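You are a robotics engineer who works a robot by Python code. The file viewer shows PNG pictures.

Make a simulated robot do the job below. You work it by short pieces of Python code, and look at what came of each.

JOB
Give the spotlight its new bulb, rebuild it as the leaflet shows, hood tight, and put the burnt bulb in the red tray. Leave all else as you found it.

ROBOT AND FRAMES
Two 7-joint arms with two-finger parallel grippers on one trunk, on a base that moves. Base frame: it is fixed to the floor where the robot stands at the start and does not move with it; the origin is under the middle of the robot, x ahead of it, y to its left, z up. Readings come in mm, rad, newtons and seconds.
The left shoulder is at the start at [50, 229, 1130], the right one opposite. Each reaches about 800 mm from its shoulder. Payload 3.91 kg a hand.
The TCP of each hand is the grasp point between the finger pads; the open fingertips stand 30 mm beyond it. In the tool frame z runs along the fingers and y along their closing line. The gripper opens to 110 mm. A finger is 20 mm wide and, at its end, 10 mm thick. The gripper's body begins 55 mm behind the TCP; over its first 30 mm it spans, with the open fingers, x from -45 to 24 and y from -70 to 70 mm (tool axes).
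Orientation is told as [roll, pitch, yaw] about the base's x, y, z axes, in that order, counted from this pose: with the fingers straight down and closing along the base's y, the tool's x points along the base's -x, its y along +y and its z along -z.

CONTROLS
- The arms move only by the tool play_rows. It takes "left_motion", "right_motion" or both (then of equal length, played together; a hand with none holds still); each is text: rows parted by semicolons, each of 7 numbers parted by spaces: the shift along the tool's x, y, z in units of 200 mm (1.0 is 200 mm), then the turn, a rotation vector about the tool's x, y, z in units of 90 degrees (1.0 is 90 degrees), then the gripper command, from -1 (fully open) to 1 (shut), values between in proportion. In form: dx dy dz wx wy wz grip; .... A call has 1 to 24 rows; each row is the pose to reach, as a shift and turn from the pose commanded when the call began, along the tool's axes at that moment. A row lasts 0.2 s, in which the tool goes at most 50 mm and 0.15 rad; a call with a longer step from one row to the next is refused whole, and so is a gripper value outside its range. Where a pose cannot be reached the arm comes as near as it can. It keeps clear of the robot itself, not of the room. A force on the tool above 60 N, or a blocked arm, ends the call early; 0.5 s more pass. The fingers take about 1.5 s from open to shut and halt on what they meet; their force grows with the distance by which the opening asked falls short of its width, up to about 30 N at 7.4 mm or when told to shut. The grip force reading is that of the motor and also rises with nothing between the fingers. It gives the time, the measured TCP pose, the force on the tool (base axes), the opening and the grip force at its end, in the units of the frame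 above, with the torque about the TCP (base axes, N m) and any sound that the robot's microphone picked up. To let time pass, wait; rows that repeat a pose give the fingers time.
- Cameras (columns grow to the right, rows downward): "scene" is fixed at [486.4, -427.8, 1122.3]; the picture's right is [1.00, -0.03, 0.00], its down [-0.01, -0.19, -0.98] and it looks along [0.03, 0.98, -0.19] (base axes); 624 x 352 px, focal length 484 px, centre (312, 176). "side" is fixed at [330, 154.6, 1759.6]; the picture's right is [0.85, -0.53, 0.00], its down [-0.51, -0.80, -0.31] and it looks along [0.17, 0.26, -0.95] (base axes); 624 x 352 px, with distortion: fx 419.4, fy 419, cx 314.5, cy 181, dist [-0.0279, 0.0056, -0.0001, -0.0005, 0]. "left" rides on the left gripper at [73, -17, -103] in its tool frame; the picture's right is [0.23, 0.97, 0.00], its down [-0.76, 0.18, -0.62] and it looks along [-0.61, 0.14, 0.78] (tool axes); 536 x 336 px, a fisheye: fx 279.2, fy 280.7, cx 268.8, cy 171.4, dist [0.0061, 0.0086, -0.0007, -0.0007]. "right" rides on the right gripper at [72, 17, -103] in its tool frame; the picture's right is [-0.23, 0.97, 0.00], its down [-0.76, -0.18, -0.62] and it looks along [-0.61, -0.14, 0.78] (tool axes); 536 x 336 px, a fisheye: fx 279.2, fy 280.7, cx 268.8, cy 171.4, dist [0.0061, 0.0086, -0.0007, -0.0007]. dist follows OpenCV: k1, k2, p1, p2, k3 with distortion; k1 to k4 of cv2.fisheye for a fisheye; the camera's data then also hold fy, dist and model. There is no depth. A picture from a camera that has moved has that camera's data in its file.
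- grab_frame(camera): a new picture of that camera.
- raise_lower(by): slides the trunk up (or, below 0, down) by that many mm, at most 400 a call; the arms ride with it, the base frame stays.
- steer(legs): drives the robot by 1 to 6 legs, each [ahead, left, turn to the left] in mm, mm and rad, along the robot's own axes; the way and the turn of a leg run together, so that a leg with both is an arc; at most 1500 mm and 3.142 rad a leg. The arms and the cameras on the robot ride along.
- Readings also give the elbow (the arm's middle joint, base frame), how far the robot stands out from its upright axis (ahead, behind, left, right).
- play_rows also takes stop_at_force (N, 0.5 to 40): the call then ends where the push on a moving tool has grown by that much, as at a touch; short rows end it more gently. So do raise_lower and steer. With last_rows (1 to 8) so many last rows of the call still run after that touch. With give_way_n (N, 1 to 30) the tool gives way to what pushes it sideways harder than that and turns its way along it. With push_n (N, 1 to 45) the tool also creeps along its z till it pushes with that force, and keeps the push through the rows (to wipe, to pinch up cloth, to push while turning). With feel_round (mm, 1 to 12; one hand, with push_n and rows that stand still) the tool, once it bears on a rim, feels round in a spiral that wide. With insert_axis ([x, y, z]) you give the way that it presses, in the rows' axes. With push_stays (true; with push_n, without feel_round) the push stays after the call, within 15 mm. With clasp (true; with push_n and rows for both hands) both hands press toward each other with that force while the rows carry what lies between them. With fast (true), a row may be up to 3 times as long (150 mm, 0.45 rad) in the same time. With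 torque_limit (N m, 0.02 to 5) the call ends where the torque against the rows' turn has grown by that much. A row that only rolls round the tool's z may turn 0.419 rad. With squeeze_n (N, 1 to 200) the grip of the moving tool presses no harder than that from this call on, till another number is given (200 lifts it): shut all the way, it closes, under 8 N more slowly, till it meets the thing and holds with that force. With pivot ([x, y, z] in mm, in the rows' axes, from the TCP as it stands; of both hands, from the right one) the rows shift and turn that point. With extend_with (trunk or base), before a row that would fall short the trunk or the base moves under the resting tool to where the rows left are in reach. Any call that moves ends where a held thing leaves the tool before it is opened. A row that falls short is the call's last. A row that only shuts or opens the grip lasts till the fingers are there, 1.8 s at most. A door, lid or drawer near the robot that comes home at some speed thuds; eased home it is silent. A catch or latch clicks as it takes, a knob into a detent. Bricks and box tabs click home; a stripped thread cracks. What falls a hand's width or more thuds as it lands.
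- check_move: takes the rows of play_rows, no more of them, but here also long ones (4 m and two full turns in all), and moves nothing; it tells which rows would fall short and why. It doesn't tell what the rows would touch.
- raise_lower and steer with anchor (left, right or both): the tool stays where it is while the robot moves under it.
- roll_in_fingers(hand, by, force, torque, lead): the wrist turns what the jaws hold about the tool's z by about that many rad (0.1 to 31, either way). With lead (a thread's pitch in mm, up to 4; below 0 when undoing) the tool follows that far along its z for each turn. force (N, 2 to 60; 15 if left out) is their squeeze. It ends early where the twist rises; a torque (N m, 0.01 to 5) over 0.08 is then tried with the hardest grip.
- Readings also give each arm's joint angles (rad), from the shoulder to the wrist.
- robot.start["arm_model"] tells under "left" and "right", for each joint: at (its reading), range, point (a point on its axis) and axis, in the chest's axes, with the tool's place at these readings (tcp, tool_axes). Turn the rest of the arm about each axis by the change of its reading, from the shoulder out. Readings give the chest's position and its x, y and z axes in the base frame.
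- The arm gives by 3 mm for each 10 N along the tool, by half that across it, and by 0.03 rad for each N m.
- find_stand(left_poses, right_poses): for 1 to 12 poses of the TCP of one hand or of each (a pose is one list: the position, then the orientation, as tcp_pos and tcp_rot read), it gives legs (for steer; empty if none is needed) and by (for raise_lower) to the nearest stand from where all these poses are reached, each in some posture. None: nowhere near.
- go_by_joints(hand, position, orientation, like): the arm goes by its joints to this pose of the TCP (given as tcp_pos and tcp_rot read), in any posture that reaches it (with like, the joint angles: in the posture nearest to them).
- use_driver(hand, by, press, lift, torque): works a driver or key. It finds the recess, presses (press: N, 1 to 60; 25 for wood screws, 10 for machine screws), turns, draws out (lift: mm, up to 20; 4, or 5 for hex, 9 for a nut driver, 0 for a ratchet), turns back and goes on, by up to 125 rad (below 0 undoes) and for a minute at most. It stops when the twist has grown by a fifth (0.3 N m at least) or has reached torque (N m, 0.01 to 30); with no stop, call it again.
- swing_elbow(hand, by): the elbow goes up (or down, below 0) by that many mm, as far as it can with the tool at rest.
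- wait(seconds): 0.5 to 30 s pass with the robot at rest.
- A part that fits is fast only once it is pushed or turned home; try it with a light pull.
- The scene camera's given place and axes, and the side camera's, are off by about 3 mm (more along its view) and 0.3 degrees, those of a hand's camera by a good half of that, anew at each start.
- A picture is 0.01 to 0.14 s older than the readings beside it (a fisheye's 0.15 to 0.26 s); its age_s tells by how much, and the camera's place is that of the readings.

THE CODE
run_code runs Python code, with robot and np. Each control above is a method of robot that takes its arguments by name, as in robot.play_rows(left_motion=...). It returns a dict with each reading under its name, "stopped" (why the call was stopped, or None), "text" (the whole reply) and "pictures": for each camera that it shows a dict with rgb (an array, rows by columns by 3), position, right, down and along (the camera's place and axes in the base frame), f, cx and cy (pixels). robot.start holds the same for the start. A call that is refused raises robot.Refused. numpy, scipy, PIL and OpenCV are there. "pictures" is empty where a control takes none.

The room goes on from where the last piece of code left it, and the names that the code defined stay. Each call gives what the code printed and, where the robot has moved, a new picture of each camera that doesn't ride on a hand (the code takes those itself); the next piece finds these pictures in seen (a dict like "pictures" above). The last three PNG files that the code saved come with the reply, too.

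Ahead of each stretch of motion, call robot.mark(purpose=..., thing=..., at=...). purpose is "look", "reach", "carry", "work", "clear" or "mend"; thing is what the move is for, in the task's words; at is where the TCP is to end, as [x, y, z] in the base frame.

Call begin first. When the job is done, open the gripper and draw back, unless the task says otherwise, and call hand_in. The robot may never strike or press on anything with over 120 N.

Request:
begin()

```text
The code runs in /workdir/runs/start0.
time: 0.0
left_tcp_pos: [285.4, 302.2, 1140.2]
left_tcp_rot: [0.0, 0.001, 0.001]
left_ft_force: [0.0, -0.4, 0.4]
left_ft_torque: [-0.01, -0.02, 0.0]
left_gripper_width: 110.1
left_grip_force: 0.1
left_joint angles: [0.094, 2.11, 0.421, 2.182, -0.838, 1.634, -2.414]
left_elbow: [54.4, 489.1, 1297.9]
right_tcp_pos: [414.6, 44.0, 1134.0]
right_tcp_rot: [0.0, -0.001, -0.001]
right_ft_force: [0.7, -0.9, 0.5]
right_ft_torque: [-0.01, 0.04, -0.02]
right_gripper_width: 110.0
right_grip_force: 0.0
right_joint angles: [1.876, 0.075, -1.326, 1.388, -1.307, 1.878, -1.749]
right_elbow: [343.5, -233.6, 1229.5]
trunk travel left (down, up): [-350.0, 153.0]
robot x, y, heading: [-2.0, 3.1, 0.002]
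stands out: [459.0, 295.0, 565.0, 295.0]
chest position: [-0.3, 0.2, 1130.5]
chest axes: [[1.0, 0.0, 0.0], [0.0, 1.0, 0.0], [0.0, 0.0, 1.0]]
at 0 s; pictures: scene, side
```

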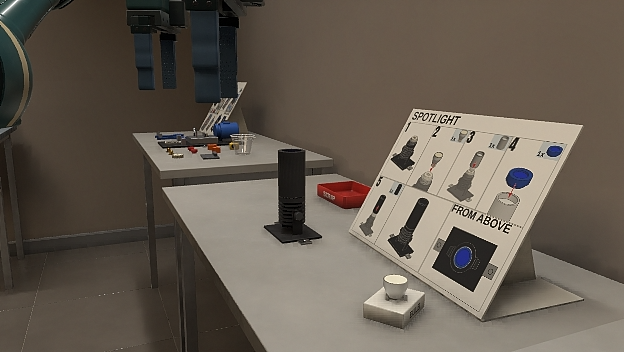

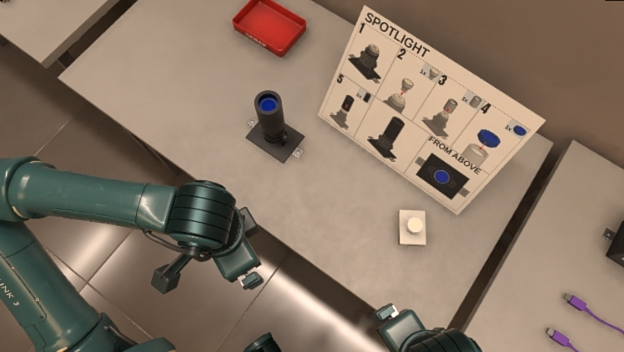

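```python
from PIL import Image
import cv2, json
print(robot.start.keys())
P=robot.start['pictures']
for k,v in P.items():
    print(k,{a:b for a,b in v.items() if a!='rgb'})
print(robot.start['arm_model'])
def crop(img,box,s,name):
    im=Image.fromarray(np.asarray(img).astype(np.uint8)).crop(box)
    im=im.resize((int(im.width*s),int(im.height*s)),Image.BICUBIC); im.save(name)
crop(P['scene']['rgb'],(340,95,600,330),5,'a.png')
crop(P['side']['rgb'],(310,0,560,220),5,'b.png')
L=robot.grab_frame(camera='left');R=robot.grab_frame(camera='right')
print(L['text'])
Image.fromarray(np.vstack([L['pictures']['left']['rgb'],R['pictures']['right']['rgb']])).resize((1072,1344),Image.BICUBIC).save('c.png')
```

```text
dict_keys(['stopped', 'text', 'time', 'left_tcp_pos', 'left_tcp_rot', 'left_ft_force', 'left_ft_torque', 'left_gripper_width', 'left_grip_force', 'left_joint angles', 'left_elbow', 'right_tcp_pos', 'right_tcp_rot', 'right_ft_force', 'right_ft_torque', 'right_gripper_width', 'right_grip_force', 'right_joint angles', 'right_elbow', 'trunk travel left (down, up)', 'robot x, y, heading', 'stands out', 'chest position', 'chest axes', 'pictures', 'arm_model'])
scene {'position': array([ 486.4, -427.8, 1122.3]), 'right': array([ 0.9996, -0.0297,  0.    ]), 'down': array([-0.0057, -0.1924, -0.9813]), 'along': array([ 0.0291,  0.9809, -0.1925]), 'f': 483.6, 'cx': 312.0, 'cy': 176.0, 'age_s': 0.087}
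right {'position': array([ 341.7,   60.8, 1237.1]), 'right': array([0.228 , 0.9736, 0.0017]), 'down': array([ 0.7618, -0.1794,  0.6225]), 'along': array([ 0.6063, -0.1407, -0.7827]), 'f': 279.2, 'cx': 268.8, 'cy': 171.4, 'fy': 280.7, 'dist': array([ 0.0061,  0.0086, -0.0007, -0.0007]), 'model': 'fisheye', 'age_s': 0.198}
left {'position': array([ 212.3,  285.7, 1243.1]), 'right': array([-0.2279,  0.9737, -0.0013]), 'down': array([0.7605, 0.1788, 0.6243]), 'along': array([ 0.6081,  0.1412, -0.7812]), 'f': 279.2, 'cx': 268.8, 'cy': 171.4, 'fy': 280.7, 'dist': array([ 0.0061,  0.0086, -0.0007, -0.0007]), 'model': 'fisheye', 'age_s': 0.16}
side {'position': array([ 330. ,  154.6, 1759.6]), 'right': array([ 0.8463, -0.5328,  0.    ]), 'down': array([-0.506 , -0.8038, -0.3127]), 'along': array([ 0.1666,  0.2646, -0.9499]), 'f': 419.4, 'cx': 314.5, 'cy': 181.0, 'fy': 419.0, 'dist': array([-0.0279,  0.0056, -0.0001, -0.0005,  0.    ]), 'model': 'radial', 'age_s': 0.082}
{'left': {'at': [0.09372, 2.10975, 0.4215, 2.18166, -0.83793, 1.63363, -2.41396], 'range': [[-1.15192, 2.96706], [-0.40143, 2.56563], [-2.56563, 2.56563], [0.03491, 2.51327], [-2.86234, 2.86234], [-2.00713, 2.00713], [-3.00197, 3.00197]], 'point': [[50.0, 164.6, 0.0], [50.0, 229.0, 0.0], [45.5, 308.8, 47.5], [52.6, 490.9, 167.1], [133.4, 438.7, 186.5], [285.3, 303.2, 199.4], [285.3, 303.2, 144.4]], 'axis': [[0.0, -1.0, 0.0], [0.9956, 0.0, 0.0937], [0.0481, -0.8582, -0.511], [0.4806, 0.4684, -0.7414], [-0.7448, 0.6643, -0.0632], [0.6656, 0.7463, 0.0005], [-0.0006, -0.0002, 1.0]], 'slides': [False, False, False, False, False, False, False], 'tcp': [285.4, 303.3, 9.4], 'tool_axes': [[-1.0, 0.0006, -0.0006], [0.0006, 1.0, 0.0002], [0.0006, 0.0002, -1.0]]}, 'right': {'at': [1.87571, 0.07418, -1.32575, 1.38754, -1.30708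, 1.87885, -1.74882], 'range': [[-1.15192, 2.96706], [-0.40143, 2.56563], [-2.56563, 2.56563], [0.03491, 2.51327], [-2.86234, 2.86234], [-2.00713, 2.00713], [-3.00197, 3.00197]], 'point': [[50.0, -164.6, 0.0], [50.0, -229.0, 0.0], [138.5, -235.9, 27.8], [344.8, -232.6, 97.9], [379.8, -147.6, 131.9], [414.3, 43.7, 193.8], [414.3, 43.7, 138.8]], 'axis': [[0.0, -1.0, 0.0], [0.3002, 0.0, -0.9539], [0.9513, -0.0742, 0.2993], [-0.3084, -0.242, 0.92], [0.1692, 0.9377, 0.3033], [-0.9841, 0.1775, 0.0002], [-0.0001, 0.0002, -1.0]], 'slides': [False, False, False, False, False, False, False], 'tcp': [414.3, 43.7, 3.8], 'tool_axes': [[-1.0, 0.0004, 0.0001], [0.0004, 1.0, 0.0002], [-0.0001, 0.0002, -1.0]]}}
taken
at 0 s; pictures: a.png, b.png, c.png
```

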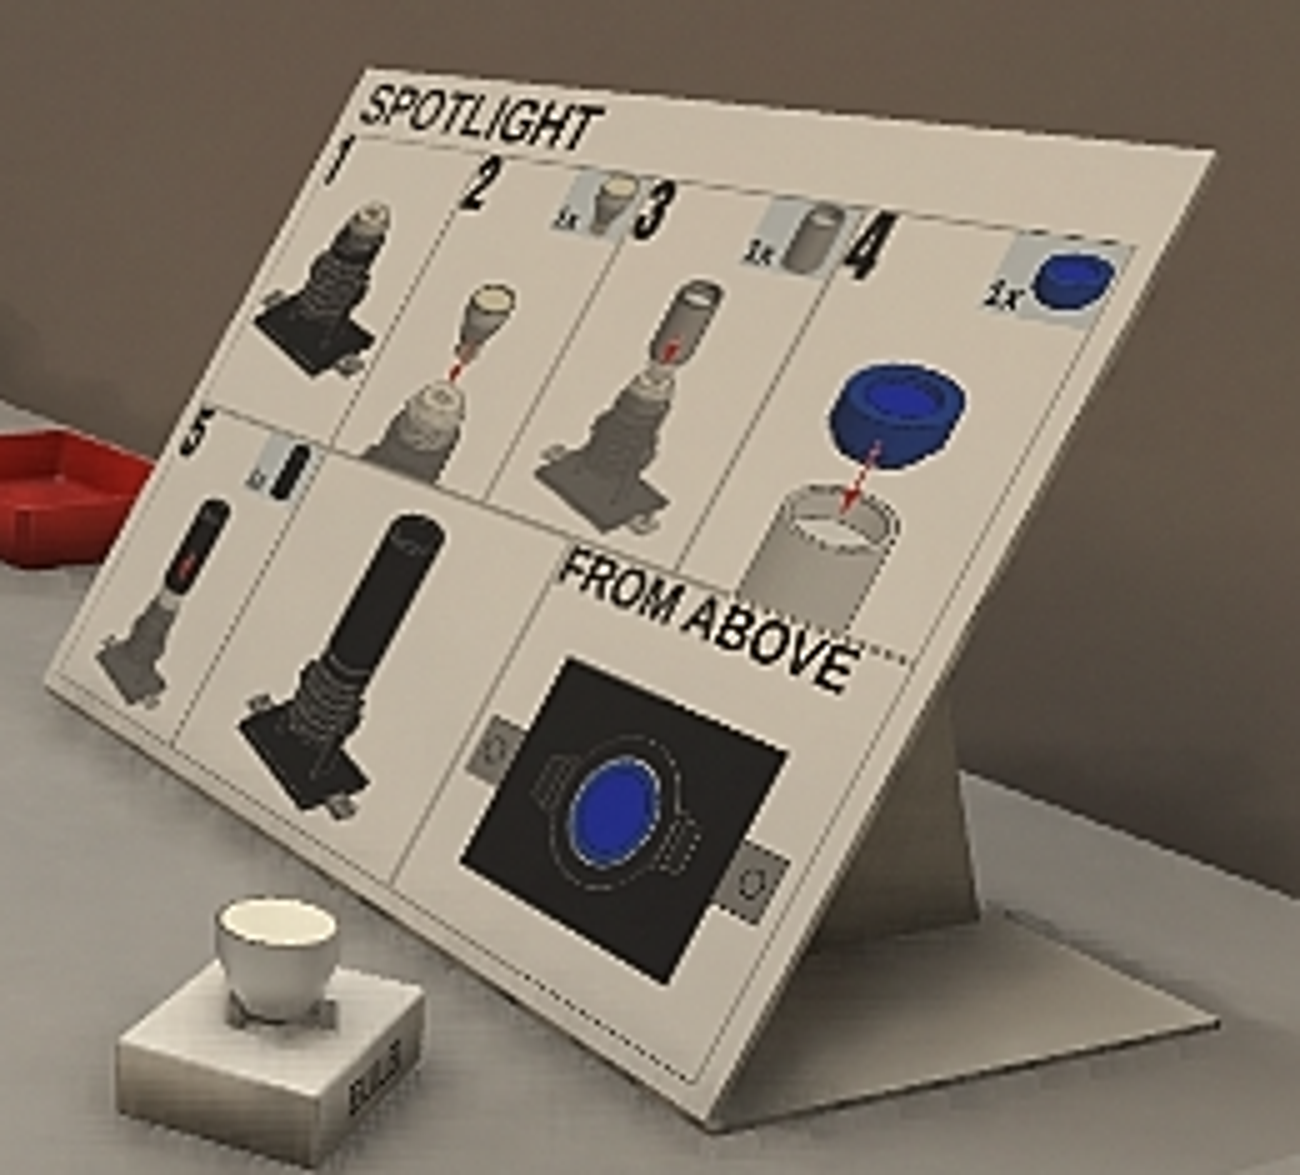

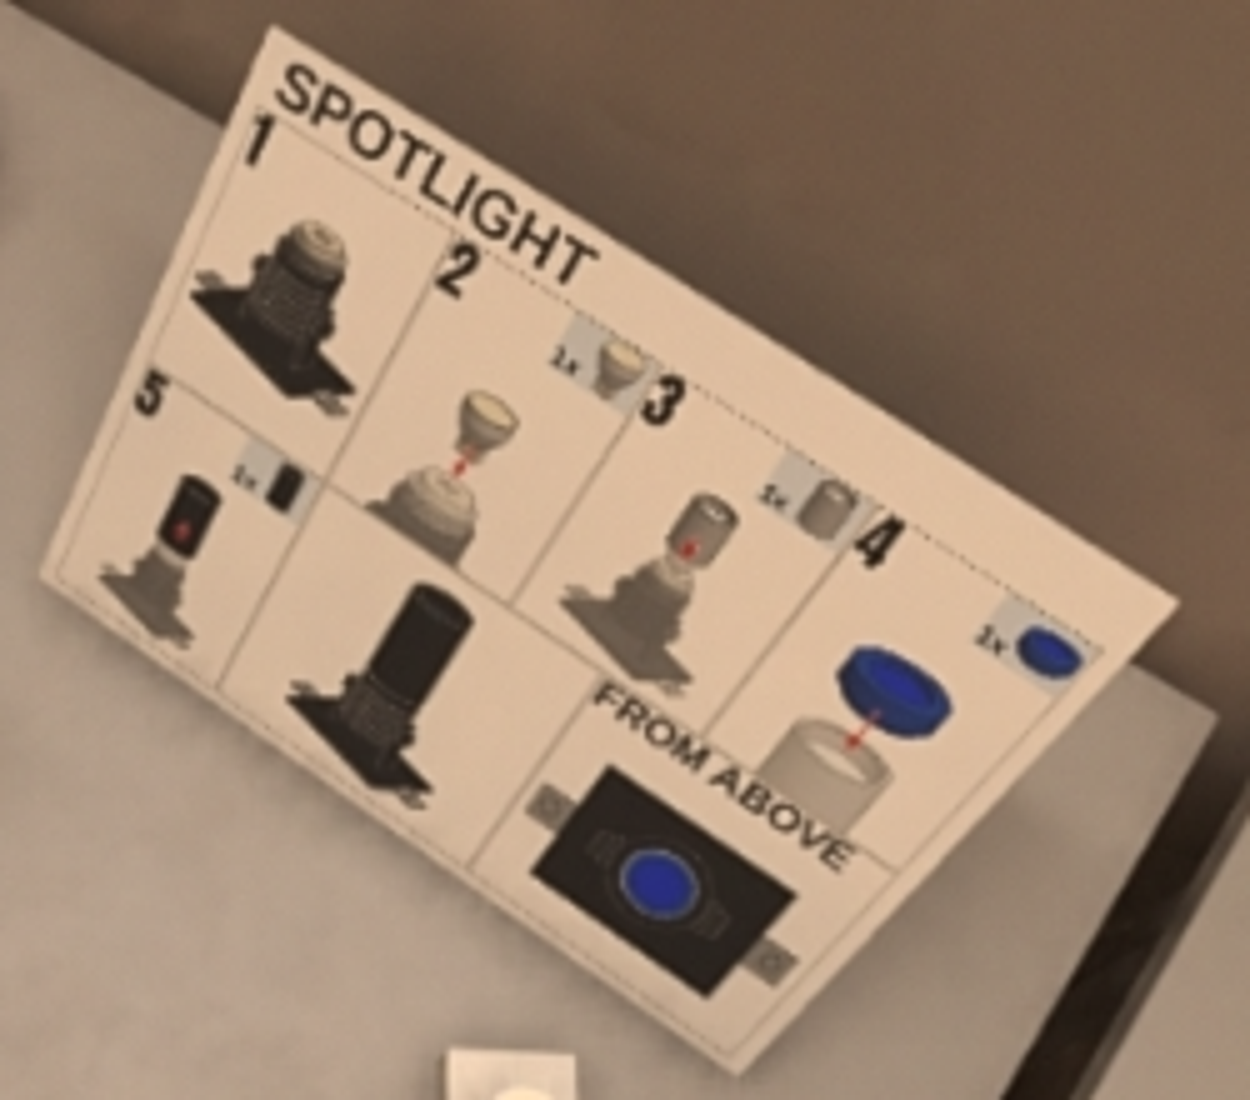

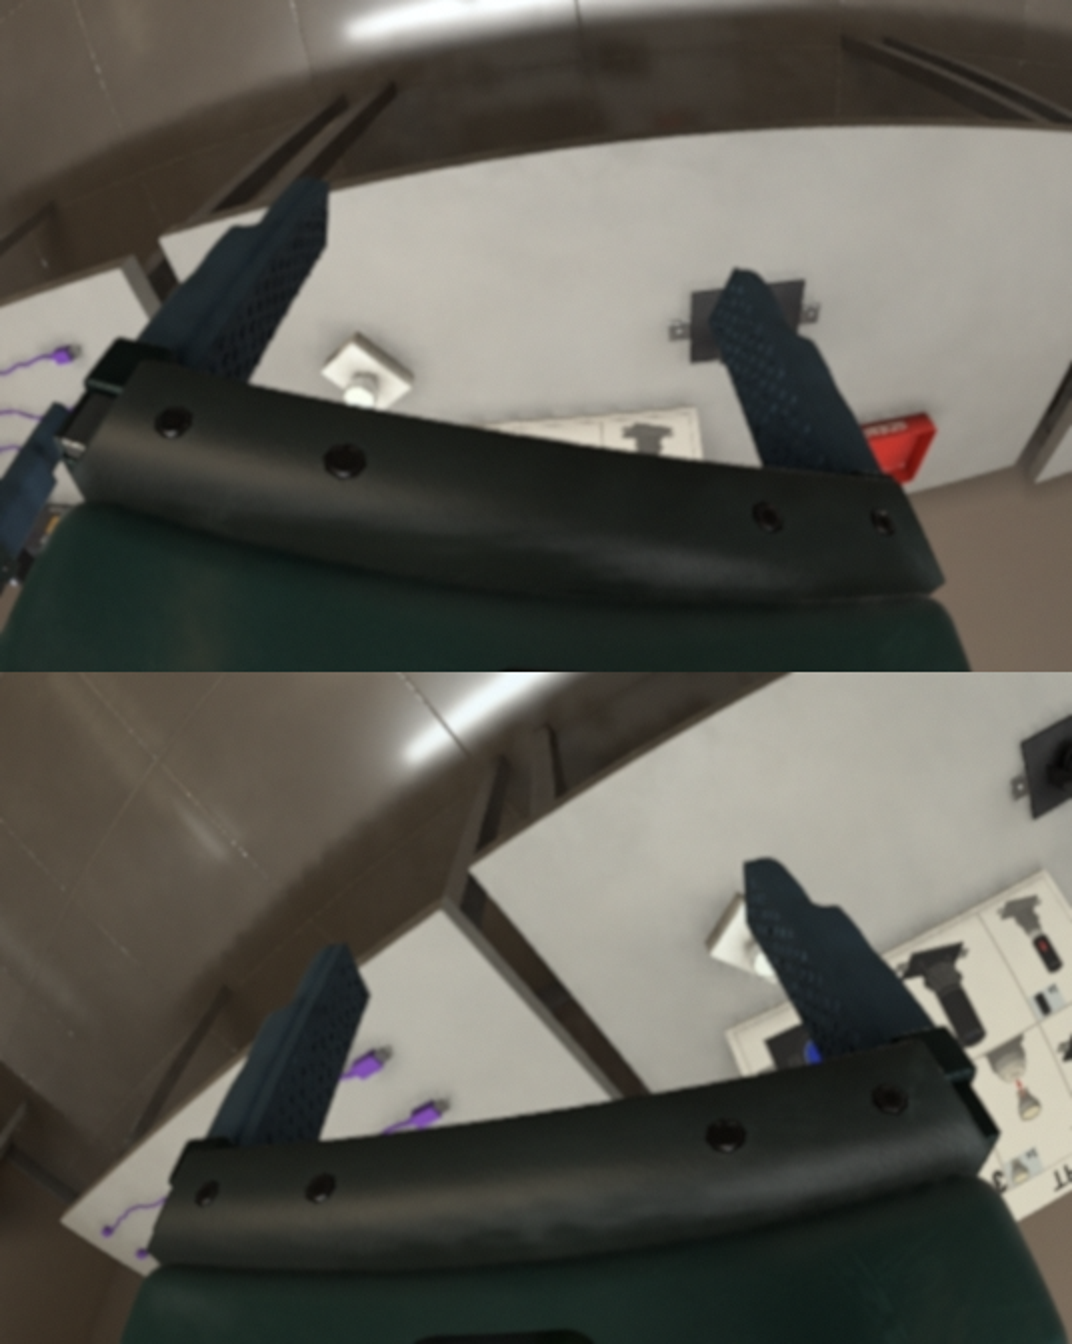

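```python
def avg(cam,n=12):
    ims=[];
    for i in range(n):
        r=robot.grab_frame(camera=cam); p=r['pictures'][cam]; ims.append(p['rgb'].astype(float))
    p=dict(p); p['rgb']=np.mean(ims,0); return p
S=avg('scene'); D=avg('side')
def cropg(img,box,s,name=None,gamma=1.0,grid=None):
    a=np.clip(np.asarray(img,float),0,255)
    x0,y0,x1,y1=box
    a=a[y0:y1,x0:x1]
    a=255*(a/255)**gamma
    a=cv2.resize(a.astype(np.float32),None,fx=s,fy=s,interpolation=cv2.INTER_CUBIC)
    a=np.clip(a,0,255).astype(np.uint8).copy()
    if grid:
        for x in range((x0//grid+1)*grid,x1,grid):
            X=int((x-x0+0.5)*s); cv2.line(a,(X,0),(X,8),(255,255,0),1); cv2.putText(a,str(x),(X-12,20),0,0.4,(255,255,0),1)
            for y in range((y0//grid+1)*grid,y1,grid):
                Y=int((y-y0+0.5)*s); cv2.circle(a,(X,Y),1,(0,255,0),-1)
        for y in range((y0//grid+1)*grid,y1,grid):
            Y=int((y-y0+0.5)*s); cv2.line(a,(0,Y),(8,Y),(255,255,0),1); cv2.putText(a,str(y),(10,Y+4),0,0.4,(255,255,0),1)
    if name: Image.fromarray(a).save(name)
    return a
cropg(S['rgb'],(250,135,340,255),9,'a.png',0.55,10)
cropg(D['rgb'],(235,80,320,170),11,'b.png',0.55,10)
a=cropg(S['rgb'],(355,265,435,335),9,None,1,10);b=cropg(D['rgb'],(380,195,450,265),9,None,1.3,10)
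Image.fromarray(np.hstack([a,b])).save('c.png')
print(robot.grab_frame(camera='scene')['text'])
```

```text
taken
at 0 s; pictures: a.png, b.png, c.png
```

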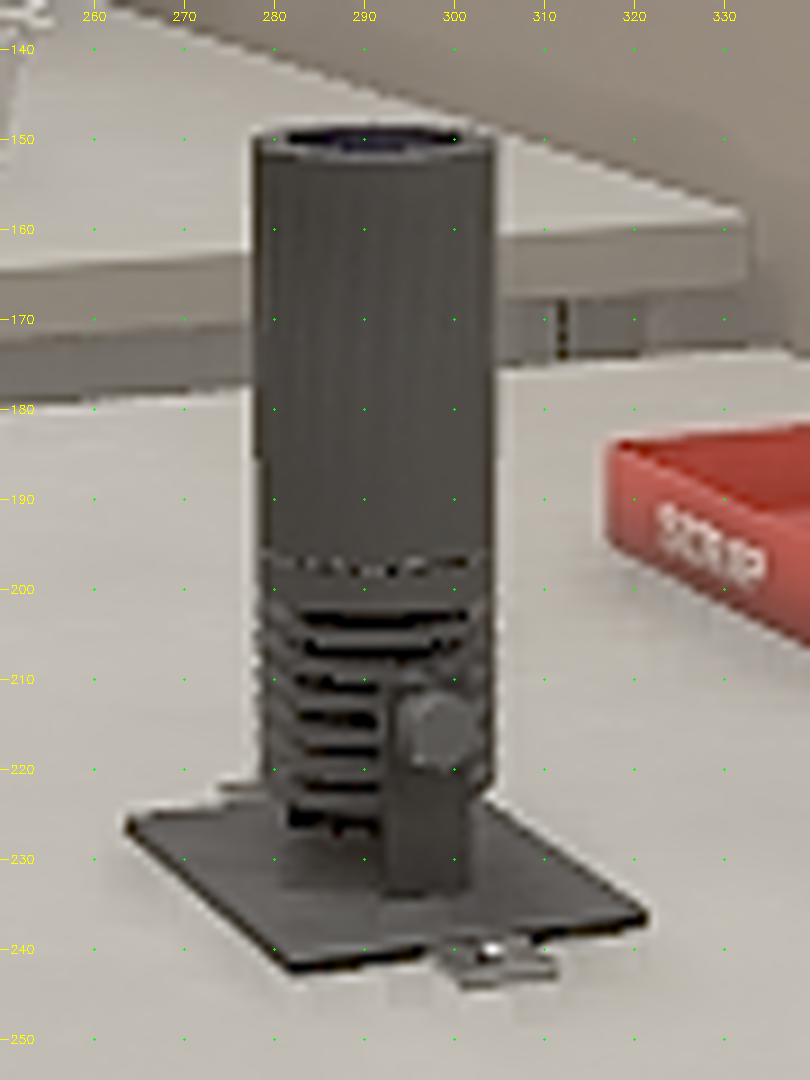

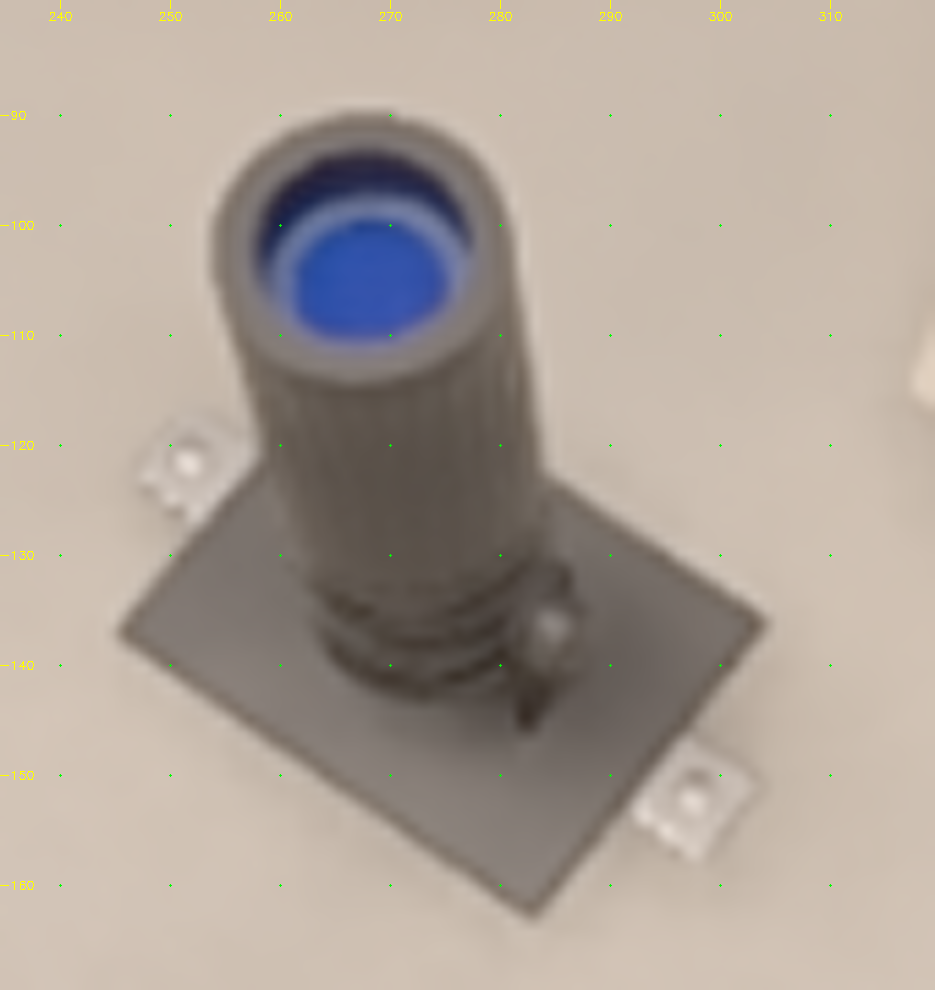

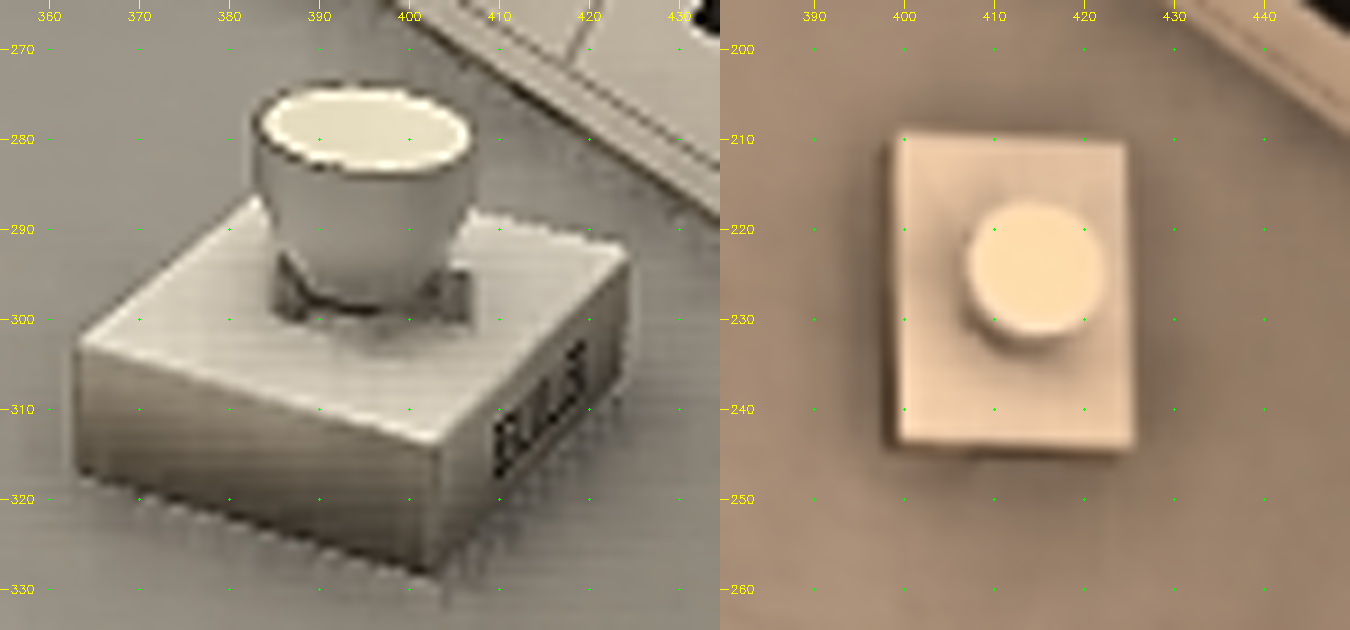

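```python
def KD(p):
    K=np.array([[p['f'],0,p['cx']],[0,p.get('fy',p['f']),p['cy']],[0,0,1.]]);return K,np.array(p.get('dist',[0,0,0,0,0]),float)
OFF=0.5  # pixel index -> continuous coordinate
def ray(p,u,v):
    K,d=KD(p); pt=np.array([[[u+OFF,v+OFF]]],float)
    if p.get('model')=='fisheye': n=cv2.fisheye.undistortPoints(pt,K,d[:4])[0,0]
    else: n=cv2.undistortPoints(pt,K,d)[0,0]
    r=n[0]*p['right']+n[1]*p['down']+p['along']; return np.array(p['position'],float),r/np.linalg.norm(r)
def proj(p,X):
    X=np.atleast_2d(np.array(X,float))-p['position']
    c=np.stack([X@p['right'],X@p['down'],X@p['along']],1)
    K,d=KD(p)
    if p.get('model')=='fisheye': q,_=cv2.fisheye.projectPoints(c[:,None,:],np.zeros(3),np.zeros(3),K,d[:4])
    else: q,_=cv2.projectPoints(c,np.zeros(3),np.zeros(3),K,d)
    return q[:,0,:]-OFF
def tri(*obs):
    A=np.zeros((3,3));b=np.zeros(3);rs=[]
    for p,u,v in obs:
        o,r=ray(p,u,v);M=np.eye(3)-np.outer(r,r);A+=M;b+=M@o;rs.append((o,M))
    X=np.linalg.solve(A,b);return X.round(1),[round(float(np.linalg.norm(M@(X-o))),1) for o,M in rs]
def onz(p,u,v,z):
    o,r=ray(p,u,v);return (o+r*(z-o[2])/r[2]).round(1)
print('hood top',tri((S,291.2,150),(D,267.5,102)))
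print('plate corners',tri((S,263.3,226),(D,245,137)),tri((S,281.5,241.5),(D,283,163.3)),tri((S,321.5,236),(D,304.5,136.3)))
print('bulb top',tri((S,395,279),(D,414.7,224.3)))
print('block',tri((S,363,302.3),(D,399.3,243.3)),tri((S,403,313.8),(D,425.6,244)),tri((S,424.3,292.3),(D,424.6,210.4)))
print('board',tri((S,340+365/5,95+68/5),(D,310+274/5,25/5)),tri((S,340+1215/5,95+150/5),(D,310+1180/5,602/5)),tri((S,340+708/5,95+1120/5),(D,310+738/5,1075/5)),tri((S,340+45/5,95+683/5),(D,310+40/5,575/5)))
cropg(S['rgb'],(305,165,385,220),9,'a.png',0.8,10)
cropg(D['rgb'],(220,0,320,70),9,'b.png',0.8,10)
# rectify leaflet
def rect(p,pts,W=1400,H=1000):
    Hm=cv2.getPerspectiveTransform(np.float32(pts),np.float32([[0,0],[W,0],[W,H],[0,H]]))
    return np.clip(cv2.warpPerspective(p['rgb'].astype(np.float32),Hm,(W,H),flags=cv2.INTER_CUBIC),0,255).astype(np.uint8)
a=rect(S,[(340+365/5,95+68/5),(340+1215/5,95+150/5),(340+708/5,95+1120/5),(340+45/5,95+683/5)],1200,800)
b=rect(D,[(310+274/5,25/5),(310+1180/5,602/5),(310+738/5,1075/5),(310+40/5,575/5)],1200,800)
Image.fromarray(np.vstack([a,b])).save('c.png')
```

```text
hood top (array([475.1, 568.8, 981.2]), [1.3, 1.3])
plate corners (array([411.5, 607.5, 805.7]), [1.5, 1.5]) (array([455.3, 496.9, 807. ]), [1.5, 1.5]) (array([537.1, 530. , 806.9]), [1.6, 1.6])
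bulb top (array([622.5, 202.9, 850.9]), [0.8, 0.8])
block (array([576.1, 187.7, 823.9]), [0.8, 0.8]) (array([624.9, 154.9, 823.1]), [1.4, 1.4]) (array([669.5, 218.5, 823.4]), [1.4, 1.4])
board (array([ 737.5,  611.6, 1064.3]), [2.4, 2.4]) (array([ 876.2,  219.2, 1063.9]), [1.5, 1.5]) (array([735.1, 169.4, 806.3]), [0.9, 0.9]) (array([597.4, 562.5, 805.4]), [1.4, 1.4])
at 0 s; pictures: a.png, b.png, c.png
```

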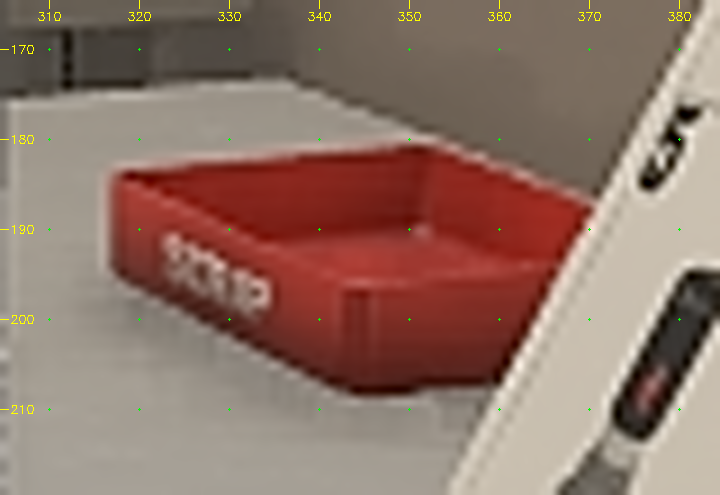

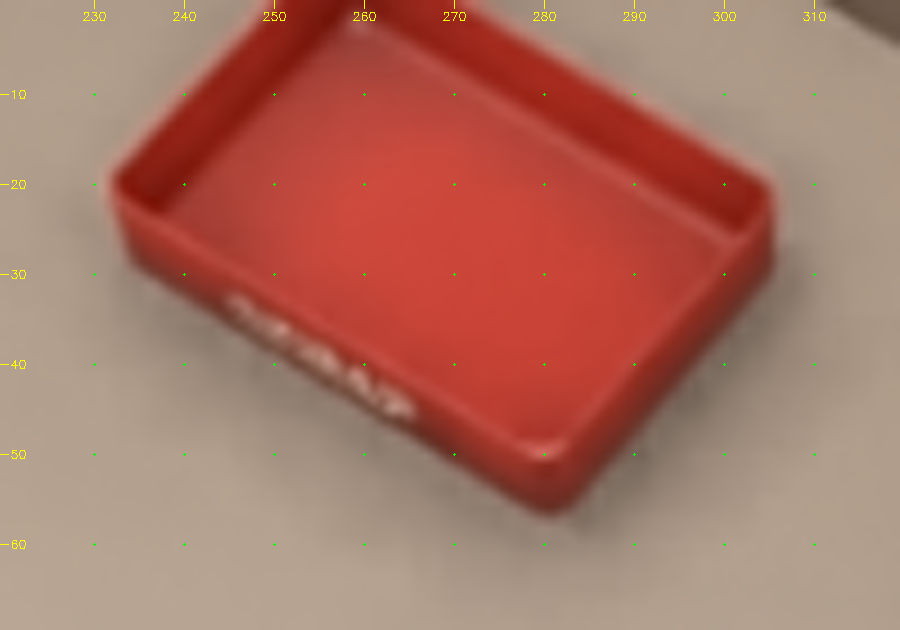

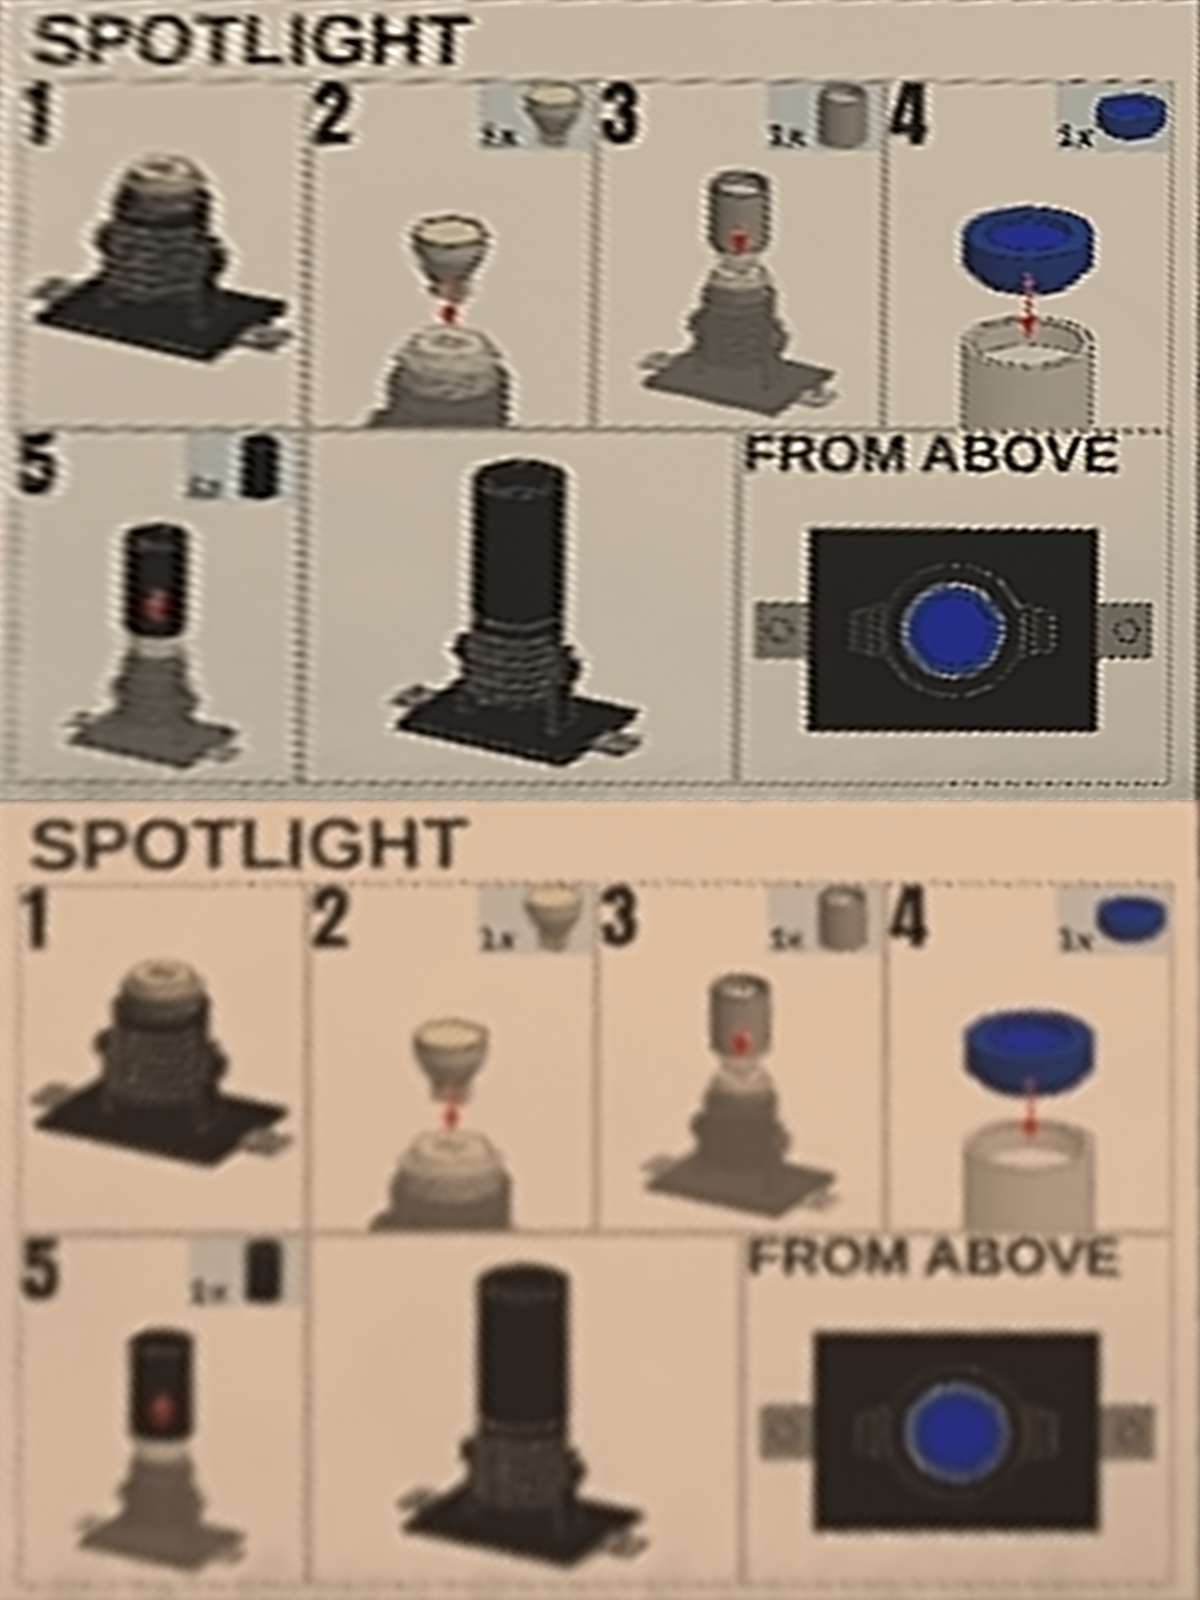

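```python
print('table corner L front',tri((S,162,187.5),(D,58,77.5)))
for uv in [(58,77.5),(170,159),(300,253),(380,311),(553,143),(460,325)]: print(uv,onz(D,*uv,802))
print('tray',tri((S,317,183.5),(D,231.5,19.5)),tri((S,344,196.3),(D,280,50.5)),onz(D,306,20,832),onz(D,270,26,805))
Lp=L['pictures']['left']
for uv in [(80,118),(200,88),(350,68),(500,64)]: print(uv,onz(Lp,*uv,802))
poses=[[475,569,960,0,0,0.35],[475,569,1100,0,0,0.35],[475,569,900,0,0,0.35],[600,770,850,0,0,0.35],[622,203,850,0,0,-0.6],[622,203,950,0,0,-0.6]]
try:
    r=robot.find_stand(left_poses=poses);print(r['text'])
except Exception as e: print(e)
cropg(D['rgb'],(0,0,624,352),2.5,'a.png',0.8,50)
cropg(S['rgb'],(0,0,624,352),2.5,'b.png',0.6,50)
```

```text
table corner L front (array([  76.1, 1023.6,  803. ]), [2.1, 2.1])
(58, 77.5) [  77.9 1025.   802. ]
(170, 159) [228.7 656.5 802. ]
(300, 253) [378.4 291.2 802. ]
(380, 311) [459.9  89.9 802. ]
(553, 143) [1056.6  186.4  802. ]
(460, 325) [590.2 -27.6 802. ]
tray (array([544.1, 910.9, 837. ]), [2.5, 2.5]) (array([605.2, 759. , 835.7]), [1.4, 1.4]) [715.8 807.4 832. ] [633.1 862.  805. ]
(80, 118) [509.6 -41.9 802. ]
(200, 88) [407.2 211.2 802. ]
(350, 68) [313.4 447.7 802. ]
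(500, 64) [189.3 749.5 802. ]
legs: [[150.0, 225.0, 0.0], [0.0, 0.0, -0.524]]
by: 0.0
at 0 s; pictures: scene, side, a.png, b.png
```

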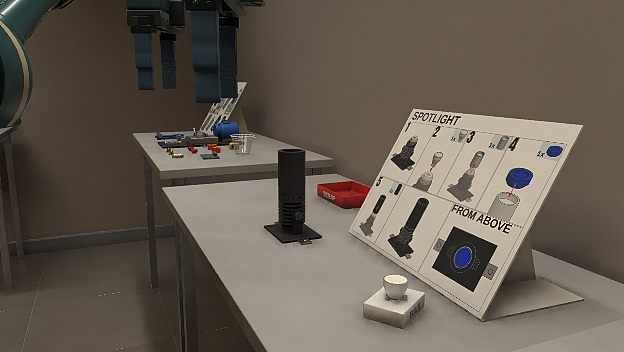

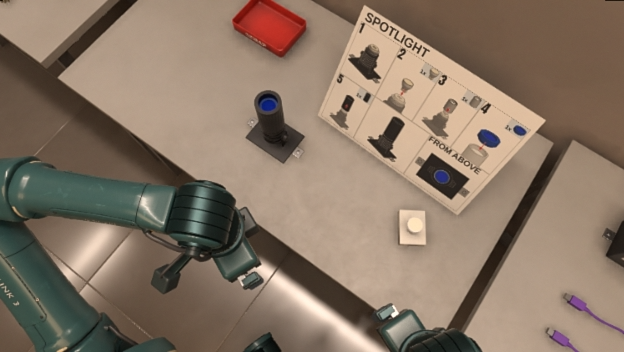

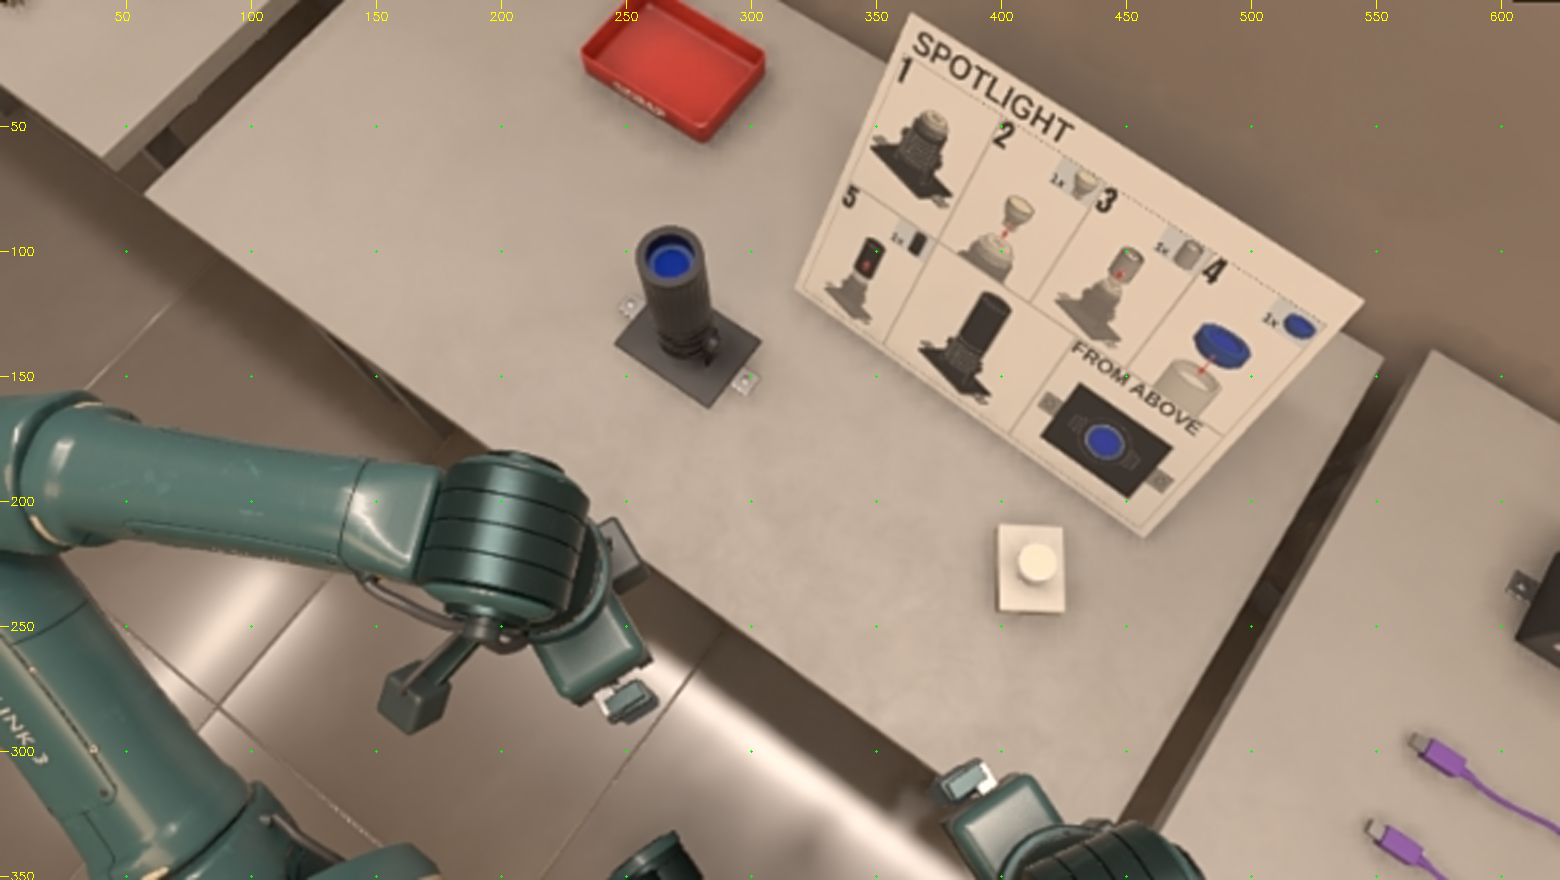

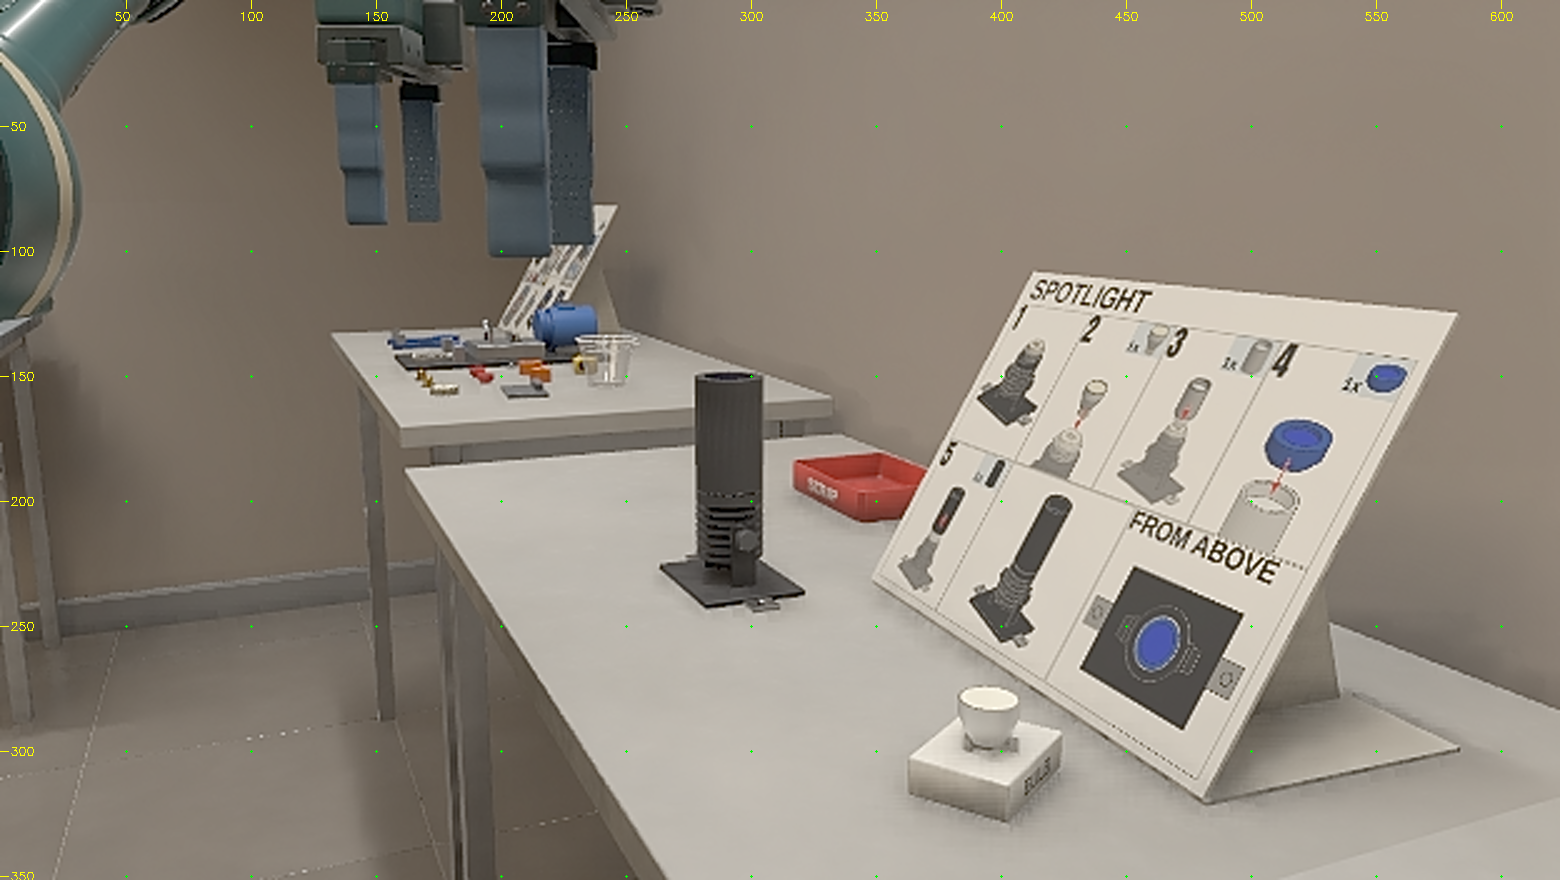

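```python
from scipy.spatial.transform import Rotation as Ro, Slerp
from scipy.optimize import least_squares
AM=robot.start['arm_model']
R0=np.diag([-1.,1,-1])
def Rof(rpy): return Ro.from_euler('xyz',rpy).as_matrix()@R0
def rpyof(R): return Ro.from_matrix(R@R0.T).as_euler('xyz')
def fk(h,q):
    m=AM[h];Rm=np.eye(3);t=np.zeros(3);pts=[]
    for i in range(7):
        a=np.array(m['axis'][i]);a=a/np.linalg.norm(a);p=np.array(m['point'][i]);pts.append(Rm@p+t)
        Ri=Ro.from_rotvec(a*(q[i]-m['at'][i])).as_matrix();ti=p-Ri@p
        t=Rm@ti+t;Rm=Rm@Ri
    return Rm@np.array(m['tcp'])+t,Rm@np.array(m['tool_axes']).T,pts
def ik(h,pos,rpy,base,q0,zc=1130.5):
    Rb=Ro.from_euler('z',base[2]).as_matrix();p=Rb.T@(np.array(pos)-[base[0],base[1],zc]);Rt=Rb.T@Rof(rpy)
    rg=np.array(AM[h]['range'])
    def f(q):
        a,b,_=fk(h,q);return np.r_[a-p,200*Ro.from_matrix(b@Rt.T).as_rotvec(),1.0*(q-q0)]
    s=least_squares(f,np.clip(q0,rg[:,0]+.02,rg[:,1]-.02),bounds=(rg[:,0]+.01,rg[:,1]-.01));return s.x,np.linalg.norm(s.fun[:6])
TH=0.388;nU=np.array([np.cos(TH),np.sin(TH)]);nV=np.array([-np.sin(TH),np.cos(TH)])
def uv(u,v): return u*nU+v*nV
print(proj(D,[[295,0,0],[295,0,300],[208,208,300],[295,295,300],[0,295,300],[150,0,800]]))
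for ps in ([[620,850,860,0,0,0.39]],[[900,700,900,0,0,0.39]]):
    print(robot.find_stand(left_poses=ps)['text'])
print(robot.find_stand(left_poses=[[615,850,860,0,0,0.39],[475,569,930,0,0,0]],right_poses=[[475,569,960,0,0,0.39],[475,569,1100,0,0,0.39],[622,203,860,0,0,0]])['text'])
for base in [(*uv(160,380),0.2),(*uv(200,370),0.2),(*uv(200,400),0.1)]:
    print(np.round(base,2))
    q=np.array(AM['right']['at'])
    for pos,yaw in [([475,569,1100],.39),([475,569,965],.39),([*uv(560,180),890],.39),([622,203,865],0),([622,203,865],-0.6)]:
        q,e=ik('right',pos,[0,0,yaw],base,q);print(' R',np.round(pos),q.round(2),round(e,1))
    q=np.array(AM['left']['at'])
    for pos,rp in [([475,569,1000],[0,0,0]),([475,569,930],[0,0,0]),([612,850,860],[0,0,.39]),([612,850,860],[0,-.3,.39])]:
        q,e=ik('left',pos,rp,base,q);print(' L',np.round(pos),q.round(2),round(e,1))
```

```text
[[327.51022461 358.109908  ]
 [330.38016234 366.60688088]
 [274.09372315 324.25841414]
 [283.15398353 287.05990456]
 [206.0313545  335.95742855]
 [279.35983282 434.84186056]]
legs: [[150.0, 375.0, 0.0]]
by: 0.0
legs: None
by: None
legs: [[150.0, 375.0, 0.0]]
by: 0.0
[4.3400e+00 4.1229e+02 2.0000e-01]
 R [ 475  569 1100] [ 1.83 -0.06 -1.41  1.02 -1.42  1.83 -2.22] 0.0
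 R [475 569 965] [ 1.6   0.   -1.54  1.18 -1.55  1.61 -2.15] 0.0
 R [450. 378. 890.] [ 1.48  0.63 -1.63  1.85 -1.67  1.49 -2.11] 0.0
 R [622 203 865] [ 1.44  0.77 -1.6   1.18 -1.61  1.43 -2.52] 0.0
 R [622 203 865] [ 1.44  0.77 -1.59  1.18 -1.62  1.43 -1.92] 0.0
 L [ 475  569 1000] [-1.14  2.56  1.22  1.77 -1.25  1.21 -2.25] 59.5
 L [475 569 930] [-1.14  2.56  1.04  1.83 -1.3   0.99 -2.23] 72.2
 L [612 850 860] [-1.14  2.56  0.55  1.24 -0.92  0.75 -2.66] 103.1
 L [612 850 860] [-1.14  2.56  0.53  1.32 -1.17  0.55 -2.45] 75.7
[4.5150e+01 4.1816e+02 2.0000e-01]
 R [ 475  569 1100] [ 1.82 -0.   -1.38  1.23 -1.39  1.83 -2.05] 0.0
 R [475 569 965] [ 1.6   0.05 -1.53  1.38 -1.55  1.62 -2.  ] 0.0
 R [450. 378. 890.] [ 1.48  0.67 -1.63  2.01 -1.69  1.49 -1.98] 0.0
 R [622 203 865] [ 1.44  0.9  -1.61  1.42 -1.63  1.42 -2.41] 0.0
 R [622 203 865] [ 1.43  0.9  -1.6   1.42 -1.64  1.42 -1.81] 0.0
 L [ 475  569 1000] [-1.14  2.56  1.25  1.86 -1.26  1.26 -2.15] 43.7
 L [475 569 930] [-1.14  2.56  1.05  1.92 -1.33  1.03 -2.14] 56.5
 L [612 850 860] [-1.14  2.56  0.54  1.27 -0.92  0.8  -2.65] 73.8
 L [612 850 860] [-1.14  2.56  0.52  1.36 -1.19  0.59 -2.41] 45.9
[3.3800e+01 4.4593e+02 1.0000e-01]
 R [ 475  569 1100] [ 1.82 -0.05 -1.38  1.17 -1.4   1.83 -2.16] 0.0
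 R [475 569 965] [ 1.6  -0.   -1.53  1.32 -1.55  1.62 -2.1 ] 0.0
 R [450. 378. 890.] [ 1.48  0.62 -1.63  1.93 -1.68  1.49 -2.12] 0.0
 R [622 203 865] [ 1.44  0.74 -1.6   1.23 -1.62  1.43 -2.55] 0.0
 R [622 203 865] [ 1.44  0.74 -1.6   1.23 -1.62  1.43 -1.95] 0.0
 L [ 475  569 1000] [-1.14  2.56  1.24  1.84 -1.25  1.29 -2.07] 33.2
 L [475 569 930] [-1.14  2.56  1.04  1.91 -1.32  1.06 -2.06] 46.1
 L [612 850 860] [-1.14  2.56  0.47  1.23 -0.84  0.83 -2.64] 51.6
 L [612 850 860] [-1.14  2.56  0.46  1.33 -1.15  0.62 -2.36] 23.4
at 0 s; pictures: scene, side
```

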